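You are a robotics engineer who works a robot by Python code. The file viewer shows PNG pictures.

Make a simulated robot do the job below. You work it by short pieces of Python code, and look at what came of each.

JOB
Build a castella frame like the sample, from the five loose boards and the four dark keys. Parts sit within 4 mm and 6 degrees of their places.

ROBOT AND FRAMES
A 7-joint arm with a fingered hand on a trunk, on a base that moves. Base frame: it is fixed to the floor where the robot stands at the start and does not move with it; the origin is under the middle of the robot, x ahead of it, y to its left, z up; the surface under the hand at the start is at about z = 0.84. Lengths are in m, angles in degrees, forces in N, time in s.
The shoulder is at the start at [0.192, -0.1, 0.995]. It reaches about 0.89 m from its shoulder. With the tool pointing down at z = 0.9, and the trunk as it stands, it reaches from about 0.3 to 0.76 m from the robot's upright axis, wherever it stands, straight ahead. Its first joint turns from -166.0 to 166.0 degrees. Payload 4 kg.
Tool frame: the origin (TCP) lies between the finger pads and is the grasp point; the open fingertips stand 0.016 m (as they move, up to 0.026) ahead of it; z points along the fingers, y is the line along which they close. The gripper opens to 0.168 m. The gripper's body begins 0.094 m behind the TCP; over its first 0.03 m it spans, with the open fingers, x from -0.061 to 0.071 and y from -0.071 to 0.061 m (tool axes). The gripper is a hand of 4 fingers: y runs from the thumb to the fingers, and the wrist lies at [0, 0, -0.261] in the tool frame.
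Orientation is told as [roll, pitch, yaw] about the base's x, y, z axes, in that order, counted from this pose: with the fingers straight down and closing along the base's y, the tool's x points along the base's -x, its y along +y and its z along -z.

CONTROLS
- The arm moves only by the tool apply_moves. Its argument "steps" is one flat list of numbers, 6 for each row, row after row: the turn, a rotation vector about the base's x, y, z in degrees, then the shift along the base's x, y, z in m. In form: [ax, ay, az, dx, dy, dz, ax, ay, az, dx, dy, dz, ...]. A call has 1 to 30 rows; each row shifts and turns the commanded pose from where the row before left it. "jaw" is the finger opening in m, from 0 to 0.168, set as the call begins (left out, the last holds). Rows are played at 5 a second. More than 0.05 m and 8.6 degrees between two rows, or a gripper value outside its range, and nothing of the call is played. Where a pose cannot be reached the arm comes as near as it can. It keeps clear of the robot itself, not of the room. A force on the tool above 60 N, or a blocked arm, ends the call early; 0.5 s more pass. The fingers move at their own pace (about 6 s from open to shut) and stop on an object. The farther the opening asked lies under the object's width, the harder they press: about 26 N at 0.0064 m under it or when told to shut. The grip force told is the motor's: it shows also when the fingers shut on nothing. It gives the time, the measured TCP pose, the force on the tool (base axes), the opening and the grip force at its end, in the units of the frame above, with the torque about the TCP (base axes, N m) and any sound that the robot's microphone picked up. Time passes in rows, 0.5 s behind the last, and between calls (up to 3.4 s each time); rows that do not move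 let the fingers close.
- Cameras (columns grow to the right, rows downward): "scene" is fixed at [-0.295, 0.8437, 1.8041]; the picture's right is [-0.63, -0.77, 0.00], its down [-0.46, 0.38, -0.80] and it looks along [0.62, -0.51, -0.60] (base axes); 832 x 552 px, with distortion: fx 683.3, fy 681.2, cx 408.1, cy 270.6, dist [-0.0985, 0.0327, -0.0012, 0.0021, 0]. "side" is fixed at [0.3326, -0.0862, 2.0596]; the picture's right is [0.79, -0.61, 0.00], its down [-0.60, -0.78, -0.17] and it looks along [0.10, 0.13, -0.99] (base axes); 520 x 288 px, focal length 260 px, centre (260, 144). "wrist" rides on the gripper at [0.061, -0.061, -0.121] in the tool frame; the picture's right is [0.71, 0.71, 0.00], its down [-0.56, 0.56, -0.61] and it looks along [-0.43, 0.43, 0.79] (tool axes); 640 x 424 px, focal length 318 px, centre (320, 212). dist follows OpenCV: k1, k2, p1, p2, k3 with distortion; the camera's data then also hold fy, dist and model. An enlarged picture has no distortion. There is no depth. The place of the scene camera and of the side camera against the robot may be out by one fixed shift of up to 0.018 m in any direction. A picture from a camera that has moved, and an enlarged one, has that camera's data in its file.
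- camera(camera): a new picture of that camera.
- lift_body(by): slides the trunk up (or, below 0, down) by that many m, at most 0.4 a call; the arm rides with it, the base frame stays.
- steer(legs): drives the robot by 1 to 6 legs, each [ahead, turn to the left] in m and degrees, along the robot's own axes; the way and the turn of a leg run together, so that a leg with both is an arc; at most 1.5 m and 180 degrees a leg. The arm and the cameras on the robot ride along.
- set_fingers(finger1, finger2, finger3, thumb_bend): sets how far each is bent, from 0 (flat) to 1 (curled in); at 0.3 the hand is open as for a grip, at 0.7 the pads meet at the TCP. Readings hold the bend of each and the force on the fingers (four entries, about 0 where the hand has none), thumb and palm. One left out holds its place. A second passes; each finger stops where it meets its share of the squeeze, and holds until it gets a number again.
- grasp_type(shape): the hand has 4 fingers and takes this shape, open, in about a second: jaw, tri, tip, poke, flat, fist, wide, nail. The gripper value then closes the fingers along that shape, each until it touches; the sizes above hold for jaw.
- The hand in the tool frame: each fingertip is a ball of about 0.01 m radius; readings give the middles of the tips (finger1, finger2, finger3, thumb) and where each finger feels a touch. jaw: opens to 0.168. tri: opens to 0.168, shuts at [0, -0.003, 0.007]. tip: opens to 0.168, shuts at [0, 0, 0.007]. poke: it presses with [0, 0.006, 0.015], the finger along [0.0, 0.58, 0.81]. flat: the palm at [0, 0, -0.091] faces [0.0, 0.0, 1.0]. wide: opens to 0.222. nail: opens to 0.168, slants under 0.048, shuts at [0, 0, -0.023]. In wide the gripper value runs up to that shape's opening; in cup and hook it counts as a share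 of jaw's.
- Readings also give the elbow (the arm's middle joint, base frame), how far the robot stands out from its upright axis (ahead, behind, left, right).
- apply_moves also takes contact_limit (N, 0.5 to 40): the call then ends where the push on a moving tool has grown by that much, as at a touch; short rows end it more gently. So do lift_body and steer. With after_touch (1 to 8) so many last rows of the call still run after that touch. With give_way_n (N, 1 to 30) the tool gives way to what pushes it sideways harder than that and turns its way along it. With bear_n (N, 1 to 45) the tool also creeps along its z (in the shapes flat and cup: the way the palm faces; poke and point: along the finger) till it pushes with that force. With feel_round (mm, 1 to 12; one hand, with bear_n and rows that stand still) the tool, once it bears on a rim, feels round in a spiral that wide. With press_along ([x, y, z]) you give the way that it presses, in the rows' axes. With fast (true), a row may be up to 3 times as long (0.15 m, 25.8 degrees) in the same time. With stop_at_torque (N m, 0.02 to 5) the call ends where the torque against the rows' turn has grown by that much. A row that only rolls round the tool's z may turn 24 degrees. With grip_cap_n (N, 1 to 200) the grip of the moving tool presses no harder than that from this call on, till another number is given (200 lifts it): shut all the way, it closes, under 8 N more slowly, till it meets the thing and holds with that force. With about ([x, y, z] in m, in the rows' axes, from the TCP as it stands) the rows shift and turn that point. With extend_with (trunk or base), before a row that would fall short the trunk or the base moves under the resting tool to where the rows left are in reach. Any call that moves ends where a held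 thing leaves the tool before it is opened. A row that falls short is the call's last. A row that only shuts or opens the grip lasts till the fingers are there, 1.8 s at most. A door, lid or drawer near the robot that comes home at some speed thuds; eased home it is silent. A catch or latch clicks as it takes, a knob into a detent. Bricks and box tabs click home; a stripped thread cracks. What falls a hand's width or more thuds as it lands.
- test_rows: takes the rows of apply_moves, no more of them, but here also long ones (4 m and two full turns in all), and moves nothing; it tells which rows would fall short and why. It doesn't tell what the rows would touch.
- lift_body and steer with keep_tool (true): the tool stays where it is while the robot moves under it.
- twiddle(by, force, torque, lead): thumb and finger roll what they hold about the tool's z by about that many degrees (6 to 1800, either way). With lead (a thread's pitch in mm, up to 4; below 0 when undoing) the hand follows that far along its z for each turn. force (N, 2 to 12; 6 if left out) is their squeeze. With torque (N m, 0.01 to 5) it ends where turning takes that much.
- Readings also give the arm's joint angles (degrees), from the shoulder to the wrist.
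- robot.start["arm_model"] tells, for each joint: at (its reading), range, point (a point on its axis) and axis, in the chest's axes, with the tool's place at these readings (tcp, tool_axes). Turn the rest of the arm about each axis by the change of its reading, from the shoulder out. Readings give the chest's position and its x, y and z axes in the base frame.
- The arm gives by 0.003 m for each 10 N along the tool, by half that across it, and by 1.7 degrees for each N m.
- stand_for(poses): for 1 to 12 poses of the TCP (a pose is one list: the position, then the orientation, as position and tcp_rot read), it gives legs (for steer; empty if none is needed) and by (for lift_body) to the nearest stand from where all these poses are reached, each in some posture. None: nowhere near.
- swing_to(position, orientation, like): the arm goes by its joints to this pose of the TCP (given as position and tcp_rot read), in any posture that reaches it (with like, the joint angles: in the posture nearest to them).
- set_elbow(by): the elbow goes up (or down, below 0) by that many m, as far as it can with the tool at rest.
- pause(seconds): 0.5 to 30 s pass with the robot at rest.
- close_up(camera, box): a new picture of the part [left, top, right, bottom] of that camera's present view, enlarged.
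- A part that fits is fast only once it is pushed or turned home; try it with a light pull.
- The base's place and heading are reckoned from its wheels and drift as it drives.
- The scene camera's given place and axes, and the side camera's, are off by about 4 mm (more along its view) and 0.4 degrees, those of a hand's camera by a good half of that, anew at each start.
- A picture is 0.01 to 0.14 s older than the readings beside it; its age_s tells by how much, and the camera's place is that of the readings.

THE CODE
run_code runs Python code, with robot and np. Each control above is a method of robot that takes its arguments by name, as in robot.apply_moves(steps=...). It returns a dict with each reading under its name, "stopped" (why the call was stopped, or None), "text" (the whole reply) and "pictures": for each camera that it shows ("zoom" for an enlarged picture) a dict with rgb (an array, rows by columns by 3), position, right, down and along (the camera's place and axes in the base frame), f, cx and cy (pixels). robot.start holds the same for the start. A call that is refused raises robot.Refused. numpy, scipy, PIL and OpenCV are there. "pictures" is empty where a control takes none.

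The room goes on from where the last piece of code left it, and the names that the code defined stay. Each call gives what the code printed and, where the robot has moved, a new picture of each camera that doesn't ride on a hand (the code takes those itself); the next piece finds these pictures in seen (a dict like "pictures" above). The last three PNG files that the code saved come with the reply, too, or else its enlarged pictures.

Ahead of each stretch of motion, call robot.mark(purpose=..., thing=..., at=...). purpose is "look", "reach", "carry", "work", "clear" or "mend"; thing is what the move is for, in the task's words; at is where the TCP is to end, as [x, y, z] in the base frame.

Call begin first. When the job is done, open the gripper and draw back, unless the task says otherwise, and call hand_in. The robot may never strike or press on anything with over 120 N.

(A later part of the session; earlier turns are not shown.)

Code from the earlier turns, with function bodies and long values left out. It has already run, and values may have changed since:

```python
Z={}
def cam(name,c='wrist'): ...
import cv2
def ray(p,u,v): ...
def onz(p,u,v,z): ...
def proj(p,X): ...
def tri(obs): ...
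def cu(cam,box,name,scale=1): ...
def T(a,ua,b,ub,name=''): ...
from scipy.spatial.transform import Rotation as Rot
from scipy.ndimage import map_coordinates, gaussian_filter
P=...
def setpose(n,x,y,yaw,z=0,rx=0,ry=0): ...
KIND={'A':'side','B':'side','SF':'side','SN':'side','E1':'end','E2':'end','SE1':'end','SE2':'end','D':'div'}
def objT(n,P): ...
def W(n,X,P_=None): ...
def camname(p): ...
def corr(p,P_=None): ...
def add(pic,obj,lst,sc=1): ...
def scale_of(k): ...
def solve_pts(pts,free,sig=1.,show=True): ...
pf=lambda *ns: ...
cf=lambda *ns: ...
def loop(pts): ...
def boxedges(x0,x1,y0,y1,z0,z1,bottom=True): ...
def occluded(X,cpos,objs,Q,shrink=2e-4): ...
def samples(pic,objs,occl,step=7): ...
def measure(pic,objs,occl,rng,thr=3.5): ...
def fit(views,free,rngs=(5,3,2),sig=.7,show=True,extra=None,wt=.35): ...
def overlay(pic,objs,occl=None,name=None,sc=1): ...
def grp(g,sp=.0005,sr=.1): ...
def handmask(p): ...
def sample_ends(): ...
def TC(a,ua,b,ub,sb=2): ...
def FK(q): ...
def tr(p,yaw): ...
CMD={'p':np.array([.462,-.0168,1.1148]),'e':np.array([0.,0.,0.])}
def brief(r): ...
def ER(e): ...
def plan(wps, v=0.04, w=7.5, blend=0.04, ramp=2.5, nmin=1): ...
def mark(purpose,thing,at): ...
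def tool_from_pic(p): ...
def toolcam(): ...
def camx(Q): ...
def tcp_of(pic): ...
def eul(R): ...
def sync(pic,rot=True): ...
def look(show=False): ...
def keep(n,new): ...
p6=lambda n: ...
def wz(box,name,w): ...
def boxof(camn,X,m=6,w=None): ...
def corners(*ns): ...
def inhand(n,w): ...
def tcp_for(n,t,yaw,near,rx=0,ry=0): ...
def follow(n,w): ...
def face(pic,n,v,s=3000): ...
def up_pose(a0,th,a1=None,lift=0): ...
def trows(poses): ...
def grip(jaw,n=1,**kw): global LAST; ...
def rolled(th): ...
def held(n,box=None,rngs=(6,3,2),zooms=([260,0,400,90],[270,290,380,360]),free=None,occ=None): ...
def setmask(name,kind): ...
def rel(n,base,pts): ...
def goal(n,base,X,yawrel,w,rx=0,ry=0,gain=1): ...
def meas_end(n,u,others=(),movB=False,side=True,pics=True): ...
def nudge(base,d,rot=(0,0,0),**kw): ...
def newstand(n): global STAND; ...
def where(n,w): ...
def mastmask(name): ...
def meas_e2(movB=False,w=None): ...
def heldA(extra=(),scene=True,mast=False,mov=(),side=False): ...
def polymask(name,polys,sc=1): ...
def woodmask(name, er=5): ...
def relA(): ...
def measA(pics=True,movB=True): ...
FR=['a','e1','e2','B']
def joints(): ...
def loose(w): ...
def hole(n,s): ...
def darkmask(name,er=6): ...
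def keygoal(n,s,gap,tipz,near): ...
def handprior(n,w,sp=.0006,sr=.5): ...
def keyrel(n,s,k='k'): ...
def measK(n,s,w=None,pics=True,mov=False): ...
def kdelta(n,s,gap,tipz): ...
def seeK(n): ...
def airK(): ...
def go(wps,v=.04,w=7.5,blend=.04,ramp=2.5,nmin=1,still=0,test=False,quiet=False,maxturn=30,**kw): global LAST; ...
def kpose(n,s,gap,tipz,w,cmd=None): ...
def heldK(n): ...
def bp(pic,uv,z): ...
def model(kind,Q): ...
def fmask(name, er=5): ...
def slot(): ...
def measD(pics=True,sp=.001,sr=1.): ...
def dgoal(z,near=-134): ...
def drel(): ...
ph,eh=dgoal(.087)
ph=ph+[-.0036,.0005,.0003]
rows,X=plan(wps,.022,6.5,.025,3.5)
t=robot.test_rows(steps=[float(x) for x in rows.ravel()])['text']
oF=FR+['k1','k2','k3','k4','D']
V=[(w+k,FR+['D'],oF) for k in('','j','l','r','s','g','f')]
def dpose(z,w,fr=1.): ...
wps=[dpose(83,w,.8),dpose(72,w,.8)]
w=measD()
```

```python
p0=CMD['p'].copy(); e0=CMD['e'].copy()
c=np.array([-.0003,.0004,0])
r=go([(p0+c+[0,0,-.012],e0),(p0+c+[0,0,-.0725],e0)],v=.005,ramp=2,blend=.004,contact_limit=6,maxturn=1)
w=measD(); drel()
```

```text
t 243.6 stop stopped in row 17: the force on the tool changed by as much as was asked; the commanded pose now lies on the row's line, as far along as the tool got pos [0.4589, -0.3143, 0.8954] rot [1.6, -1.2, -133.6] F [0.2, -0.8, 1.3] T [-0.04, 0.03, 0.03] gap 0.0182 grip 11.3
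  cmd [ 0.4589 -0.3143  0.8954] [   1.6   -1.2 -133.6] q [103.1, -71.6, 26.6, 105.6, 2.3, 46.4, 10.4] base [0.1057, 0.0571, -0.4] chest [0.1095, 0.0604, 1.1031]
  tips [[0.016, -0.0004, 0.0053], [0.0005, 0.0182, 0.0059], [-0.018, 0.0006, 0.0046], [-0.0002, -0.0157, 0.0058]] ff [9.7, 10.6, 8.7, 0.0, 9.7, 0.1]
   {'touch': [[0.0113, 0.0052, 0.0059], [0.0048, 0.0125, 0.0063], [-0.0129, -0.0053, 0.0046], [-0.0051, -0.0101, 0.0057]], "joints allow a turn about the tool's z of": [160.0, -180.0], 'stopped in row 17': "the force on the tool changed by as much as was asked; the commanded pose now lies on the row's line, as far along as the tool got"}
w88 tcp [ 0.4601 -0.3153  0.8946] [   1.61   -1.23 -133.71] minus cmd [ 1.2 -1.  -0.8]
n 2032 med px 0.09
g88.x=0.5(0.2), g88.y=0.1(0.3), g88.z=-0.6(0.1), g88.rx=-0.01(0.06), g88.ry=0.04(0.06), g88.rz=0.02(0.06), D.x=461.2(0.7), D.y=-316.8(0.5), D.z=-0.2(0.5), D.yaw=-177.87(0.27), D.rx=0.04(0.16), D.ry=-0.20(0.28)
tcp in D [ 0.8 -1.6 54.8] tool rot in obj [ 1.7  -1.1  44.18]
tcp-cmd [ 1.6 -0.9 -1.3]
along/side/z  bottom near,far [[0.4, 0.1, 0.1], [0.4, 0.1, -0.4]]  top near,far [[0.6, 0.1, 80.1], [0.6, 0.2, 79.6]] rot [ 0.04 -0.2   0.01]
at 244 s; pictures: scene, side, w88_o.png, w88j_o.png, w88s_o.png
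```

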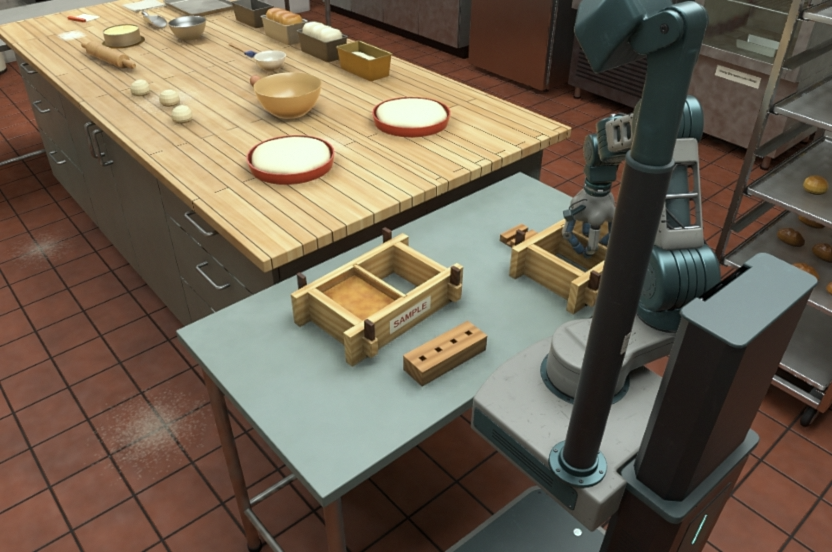

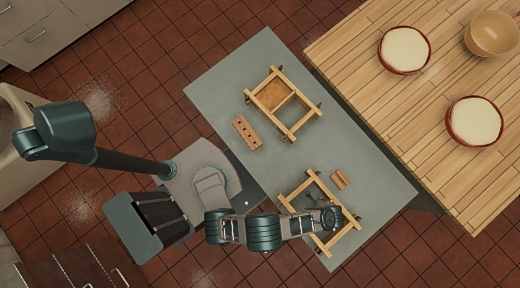

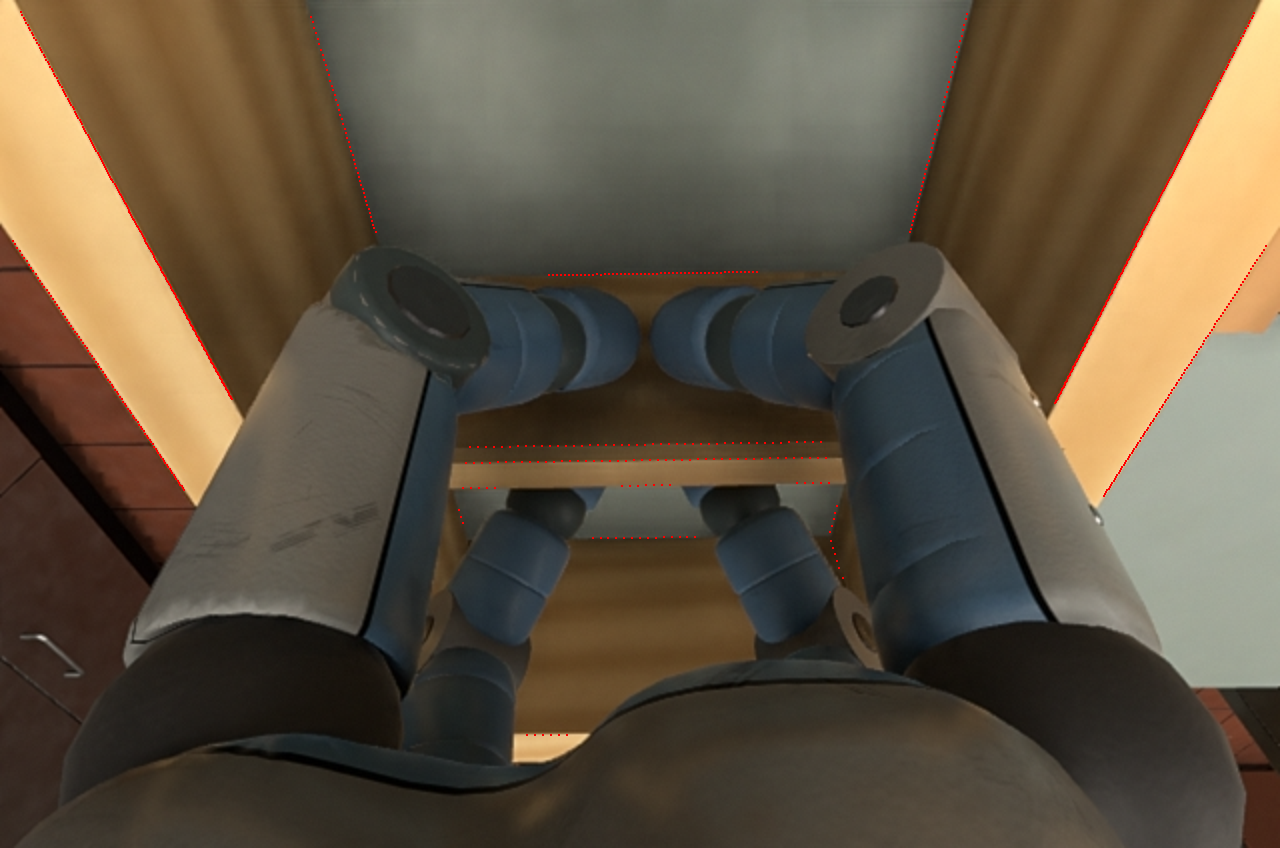

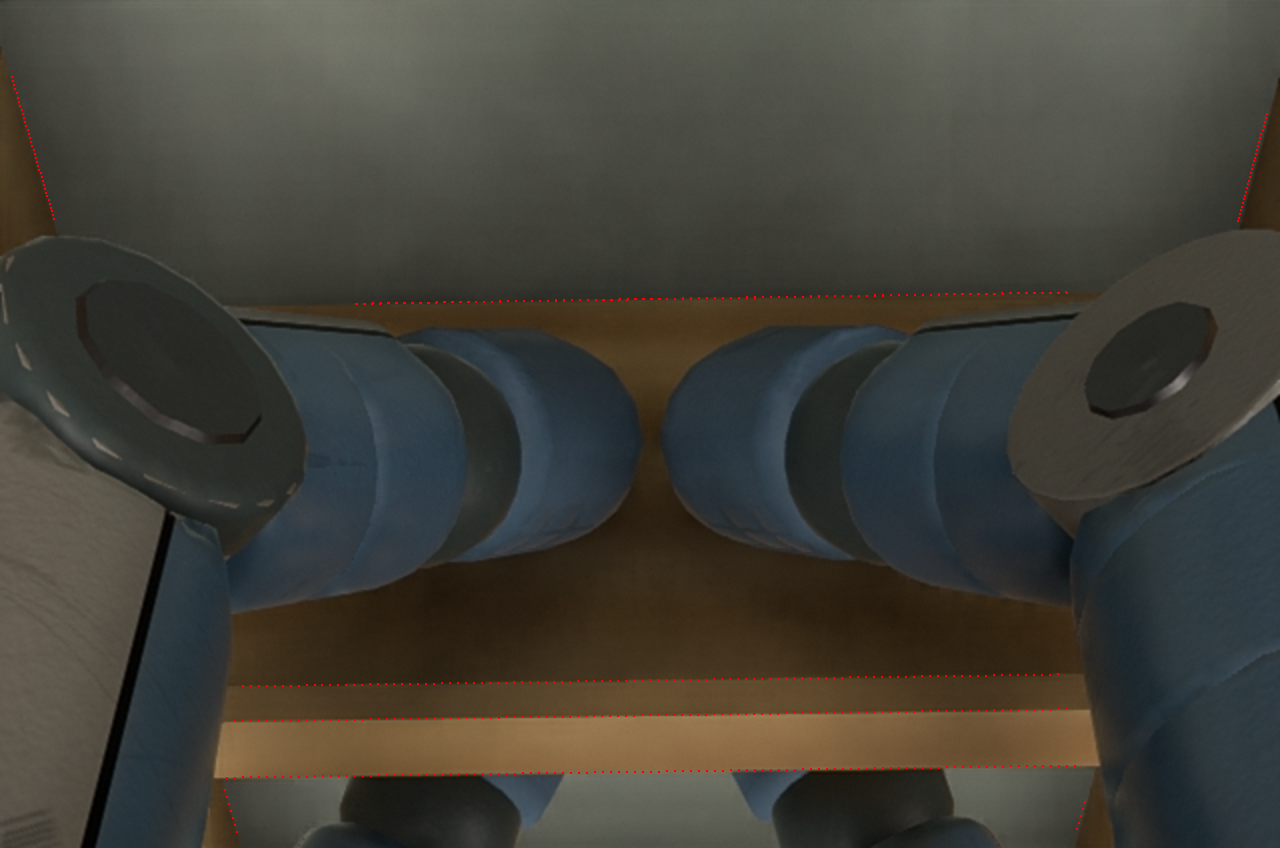

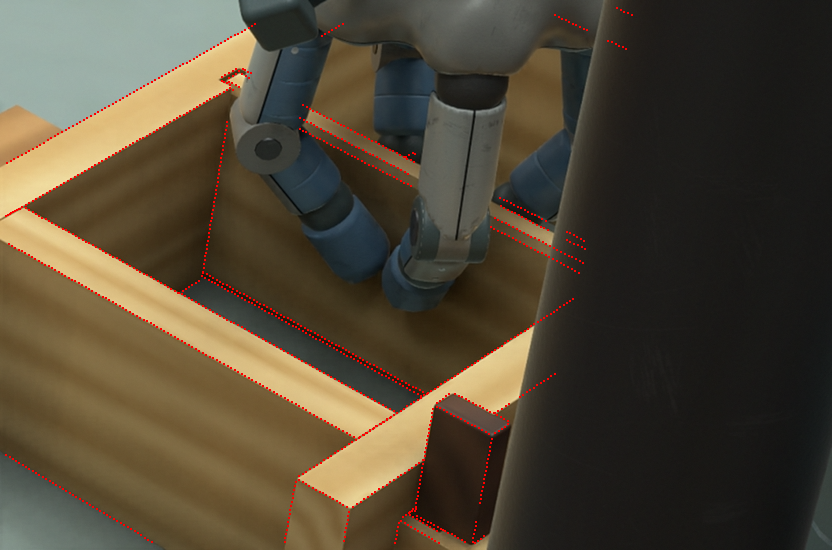

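```python
p0=CMD['p'].copy(); e0=CMD['e'].copy()
top=p0+[0,0,.19]
mark('clear','divider board',top)
r=grip(.046,1)
assert r['finger_gap']>.04
r=go([(top,e0)],v=.03,ramp=3,maxturn=1)
w=look(True)
cu('scene',boxof('scene',corners('a','B'),14),'fin_s'); cu('side',[215,50,385,270],'fin_t',3)
```

```text
t 244.8 stop None pos [0.4588, -0.3143, 0.895] rot [1.7, -1.2, -133.6] F [0.1, -0.5, -0.6] T [-0.02, 0.0, -0.01] gap 0.046 grip 0.0
  cmd [ 0.4589 -0.3143  0.8954] [   1.6   -1.2 -133.6] q [103.1, -71.6, 26.6, 105.6, 2.2, 46.3, 10.4] base [0.1057, 0.0571, -0.4] chest [0.1095, 0.0604, 1.1031]
  tips [[0.0339, 0.0003, 0.0072], [0.0005, 0.0317, 0.0081], [-0.0333, 0.0006, 0.0066], [-0.0003, -0.033, 0.0072]] ff [0.0, 0.0, 0.1, 0.0, 0.0, 0.1]
   {'mean force': [-0.19, -0.01, 0.69], "joints allow a turn about the tool's z of": [160.0, -180.0]}
t 247.1 stop None pos [0.4585, -0.3158, 1.0847] rot [1.7, -1.2, -133.6] F [0.2, 0.2, -0.1] T [-0.05, 0.0, -0.01] gap 0.0459 grip 0.1
  cmd [ 0.4589 -0.3143  1.0854] [   1.6   -1.2 -133.6] q [94.8, -62.9, 8.9, 90.5, 8.0, 79.1, 3.8] base [0.1057, 0.0571, -0.4] chest [0.1096, 0.0603, 1.1031]
  tips [[0.0339, 0.0003, 0.0072], [0.0005, 0.0317, 0.0081], [-0.0333, 0.0006, 0.0066], [-0.0003, -0.033, 0.0072]] ff [0.1, 0.0, 0.0, 0.0, 0.0, 0.0]
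   {"joints allow a turn about the tool's z of": [170.0, -170.0]}
w89 tcp [ 0.4606 -0.3177  1.0837] [   1.62   -1.22 -133.75] minus cmd [ 1.7 -3.4 -1.7]
at 247 s; pictures: scene, side, w89.png, fin_s.png, fin_t.png
```

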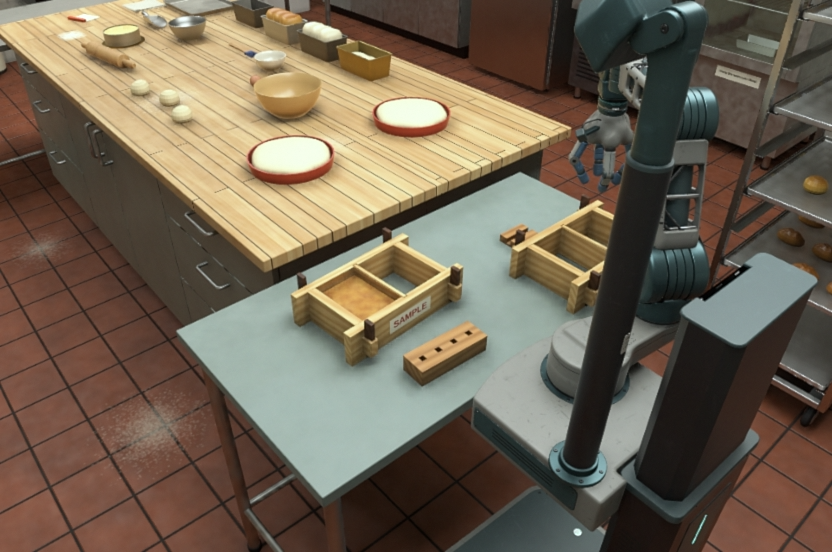

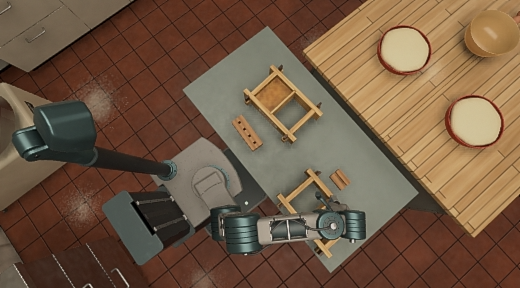

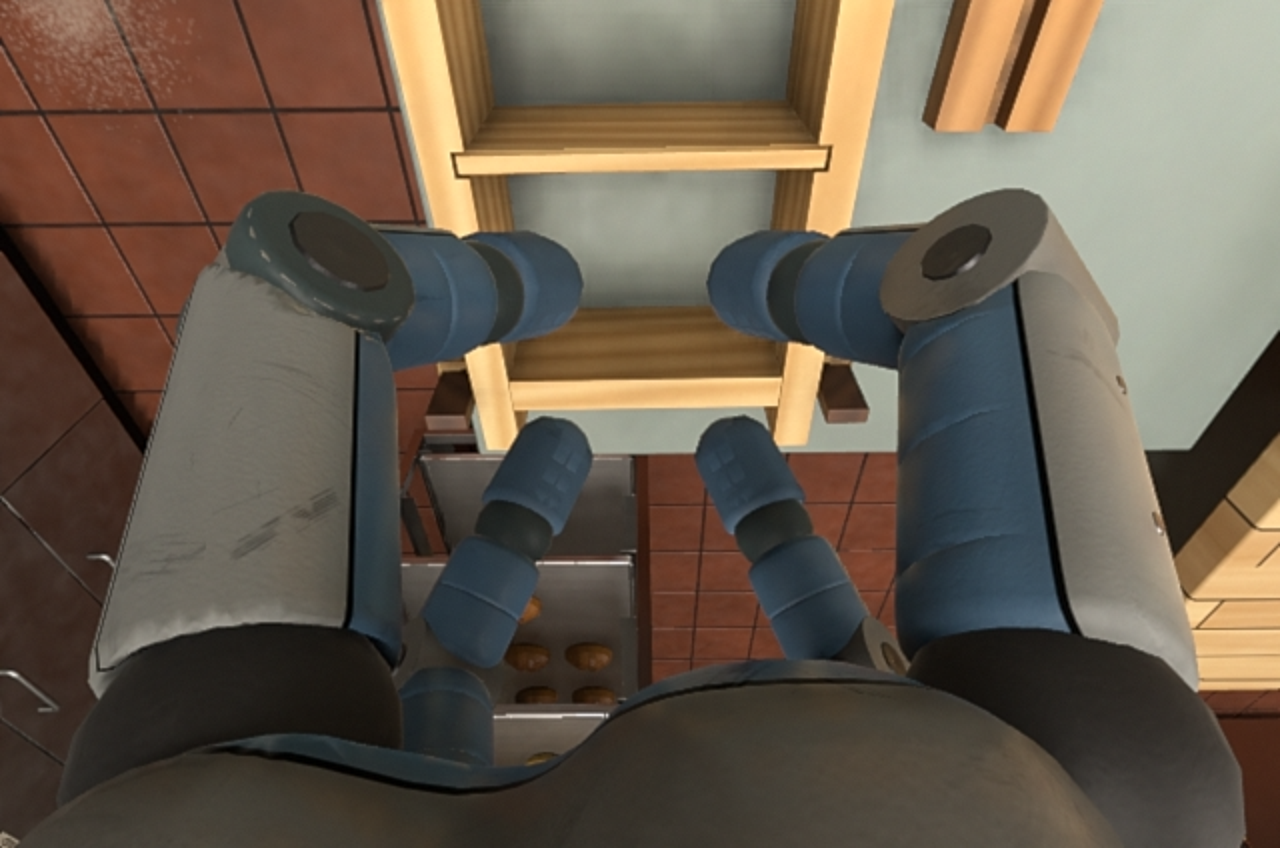

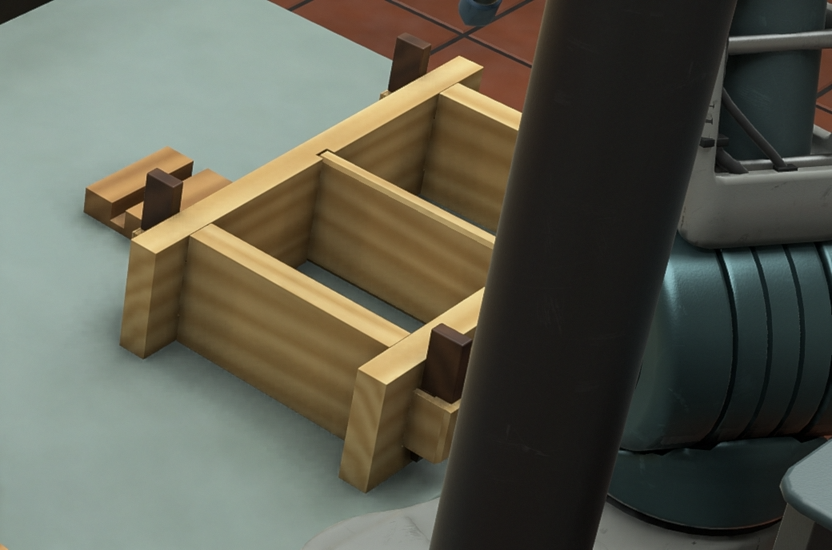

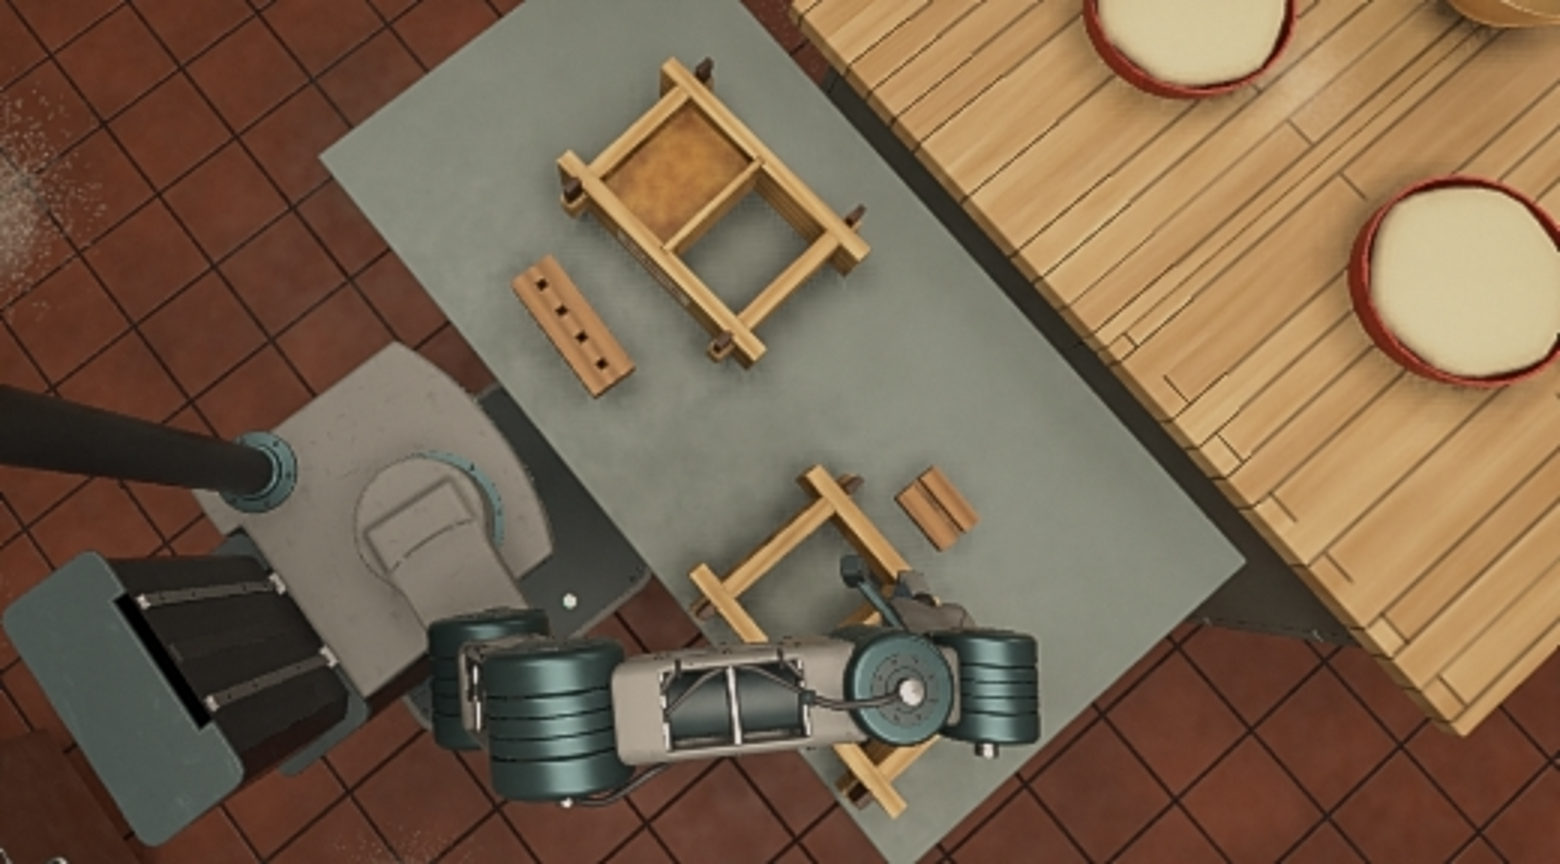

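```python
KK=['k1','k2','k3','k4']; oF=FR+KK+['D']
setmask(w,'open48'); wz([190,55,460,235],w+'j',w); setmask(w+'j','open48')
def nomast(n):
    im=gaussian_filter(Z[n]['rgb'].astype(float),(1.5,1.5,0)); Z[n]['mask']|=cv2.dilate(cv2.morphologyEx((im[...,0]<48).astype(np.uint8),cv2.MORPH_OPEN,np.ones((71,71),np.uint8)),np.ones((61,61),np.uint8))>0
darkmask('fin_s'); nomast('fin_s')
fr=sum([pf(n) for n in FR],[])+p6('D')+[k+'.z' for k in KK]
fit([(w,oF,oF),(w+'j',oF,oF)],loose(w),rngs=(6,3),sig=1.2,show=False)
fit([(w,oF,oF),(w+'j',oF,oF),('fin_s',oF,oF)],loose(w)+fr,rngs=(4,3,2),sig=1.,show=FR+KK+['D'])
joints(); drel()
for k,(n,s) in zip(KK,[('e1',-1),('e2',-1),('e1',1),('e2',1)]): print(k,end=' '); keyrel(n,s,k)
SK=[]
for i,(n,s) in enumerate([('SE1',-1),('SE2',-1),('SE1',1),('SE2',1)]):
    X=W(n,[s*.1065,0,.102]); k=f'sk{i}'; KIND[k]='key'; setpose(k,X[0],X[1],P[n+'.yaw']+(180 if s<0 else 0),.102,0,0); SK.append(k)
oS=['SF','SN','SE1','SE2','SD','HO']+SK
cu('scene',boxof('scene',corners('SF','SN','HO'),8),'fin_m')
fit([('fin_m',SK,oS)],[k+'.z' for k in SK],rngs=(4,2),sig=1.)
overlay('fin_m',oS); overlay('fin_s',oF); overlay(w+'j',oF,sc=2)
```

```text
n 1482 med px 0.15
a.x=376.0(0.3), a.y=-320.4(0.4), a.yaw=-87.56(0.09), e1.x=455.1(0.7), e1.y=-191.9(0.3), e1.yaw=2.16(0.31), e2.x=465.7(0.4), e2.y=-442.2(0.4), e2.yaw=2.33(0.22), B.x=546.1(0.2), B.y=-313.5(0.4), B.yaw=92.38(0.08), D.x=460.8(0.7), D.y=-317.0(0.6), D.z=-0.3(0.5), D.yaw=-177.78(0.22), D.rx=-0.18(0.33), D.ry=-0.13(0.53), k1.z=102.4(0.8), k2.z=101.5(0.8), k3.z=101.7(0.7), k4.z=101.7(0.6)
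e1 gap at B 0.8 u 125.0, gap at A -0.5 u -125.4
e2 gap at B 0.6 u -125.3, gap at A -0.5 u 125.4
along/side/z  bottom near,far [[-0.2, 0.1, -0.1], [-0.2, -0.2, -0.5]]  top near,far [[0.0, -0.2, 79.9], [0.0, -0.4, 79.5]] rot [-0.18 -0.13 -0.09]
k1 gap/side/z at tip, knee, head: [[1.4, 0.7, 7.6], [1.1, 0.5, 29.8], [0.6, 0.2, 60.3]] rot [ 0.54 -0.93  1.14]
k2 gap/side/z at tip, knee, head: [[0.3, 1.1, 6.8], [0.1, 1.0, 29.0], [-0.2, 0.8, 59.4]] rot [ 0.34 -0.55 -0.05]
k3 gap/side/z at tip, knee, head: [[1.4, 0.1, 7.1], [1.3, -0.1, 29.3], [1.3, -0.3, 59.7]] rot [ 0.49 -0.1   0.17]
k4 gap/side/z at tip, knee, head: [[1.1, -0.6, 7.1], [1.1, -0.6, 29.3], [1.2, -0.7, 59.7]] rot [0.11 0.06 0.24]
n 106 med px 0.38
sk0.z=102.2(0.8), sk1.z=102.3(0.8), sk2.z=101.9(1.0), sk3.z=102.0(0.9)
at 247 s; pictures: fin_m_o.png, fin_s_o.png, w89j_o.png
```

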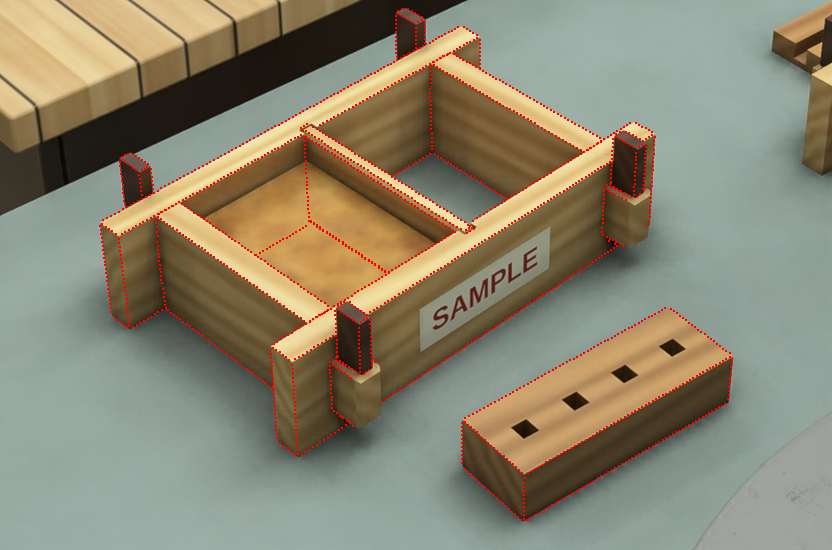

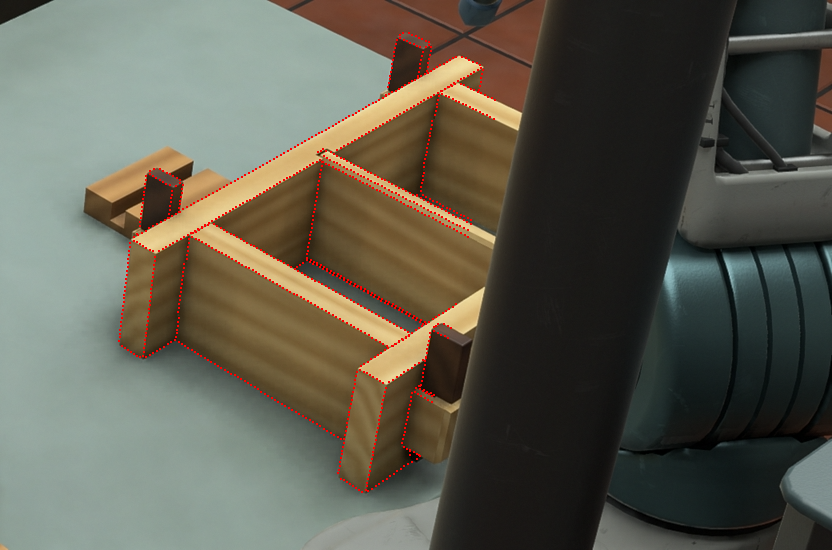

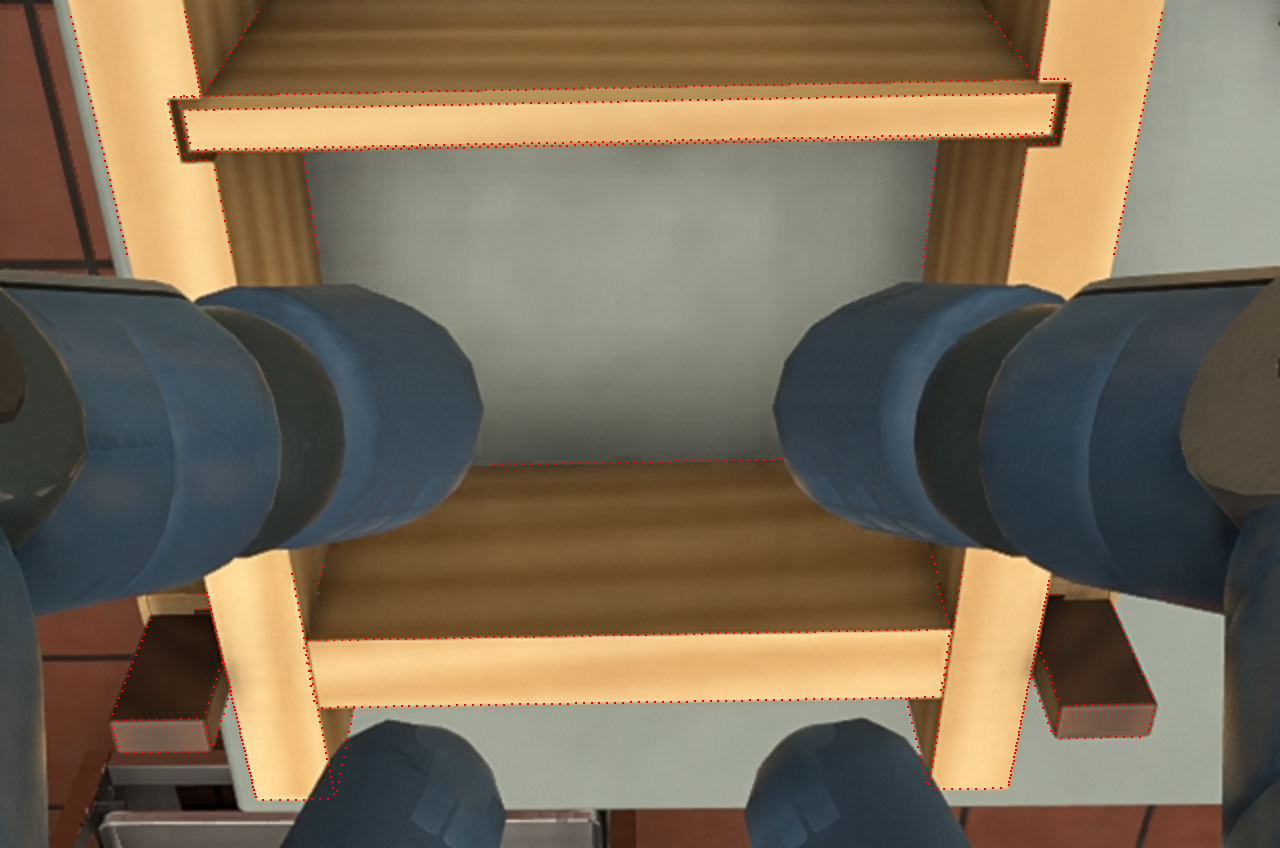

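Request:
hand_in()

```text
Handed in.
```

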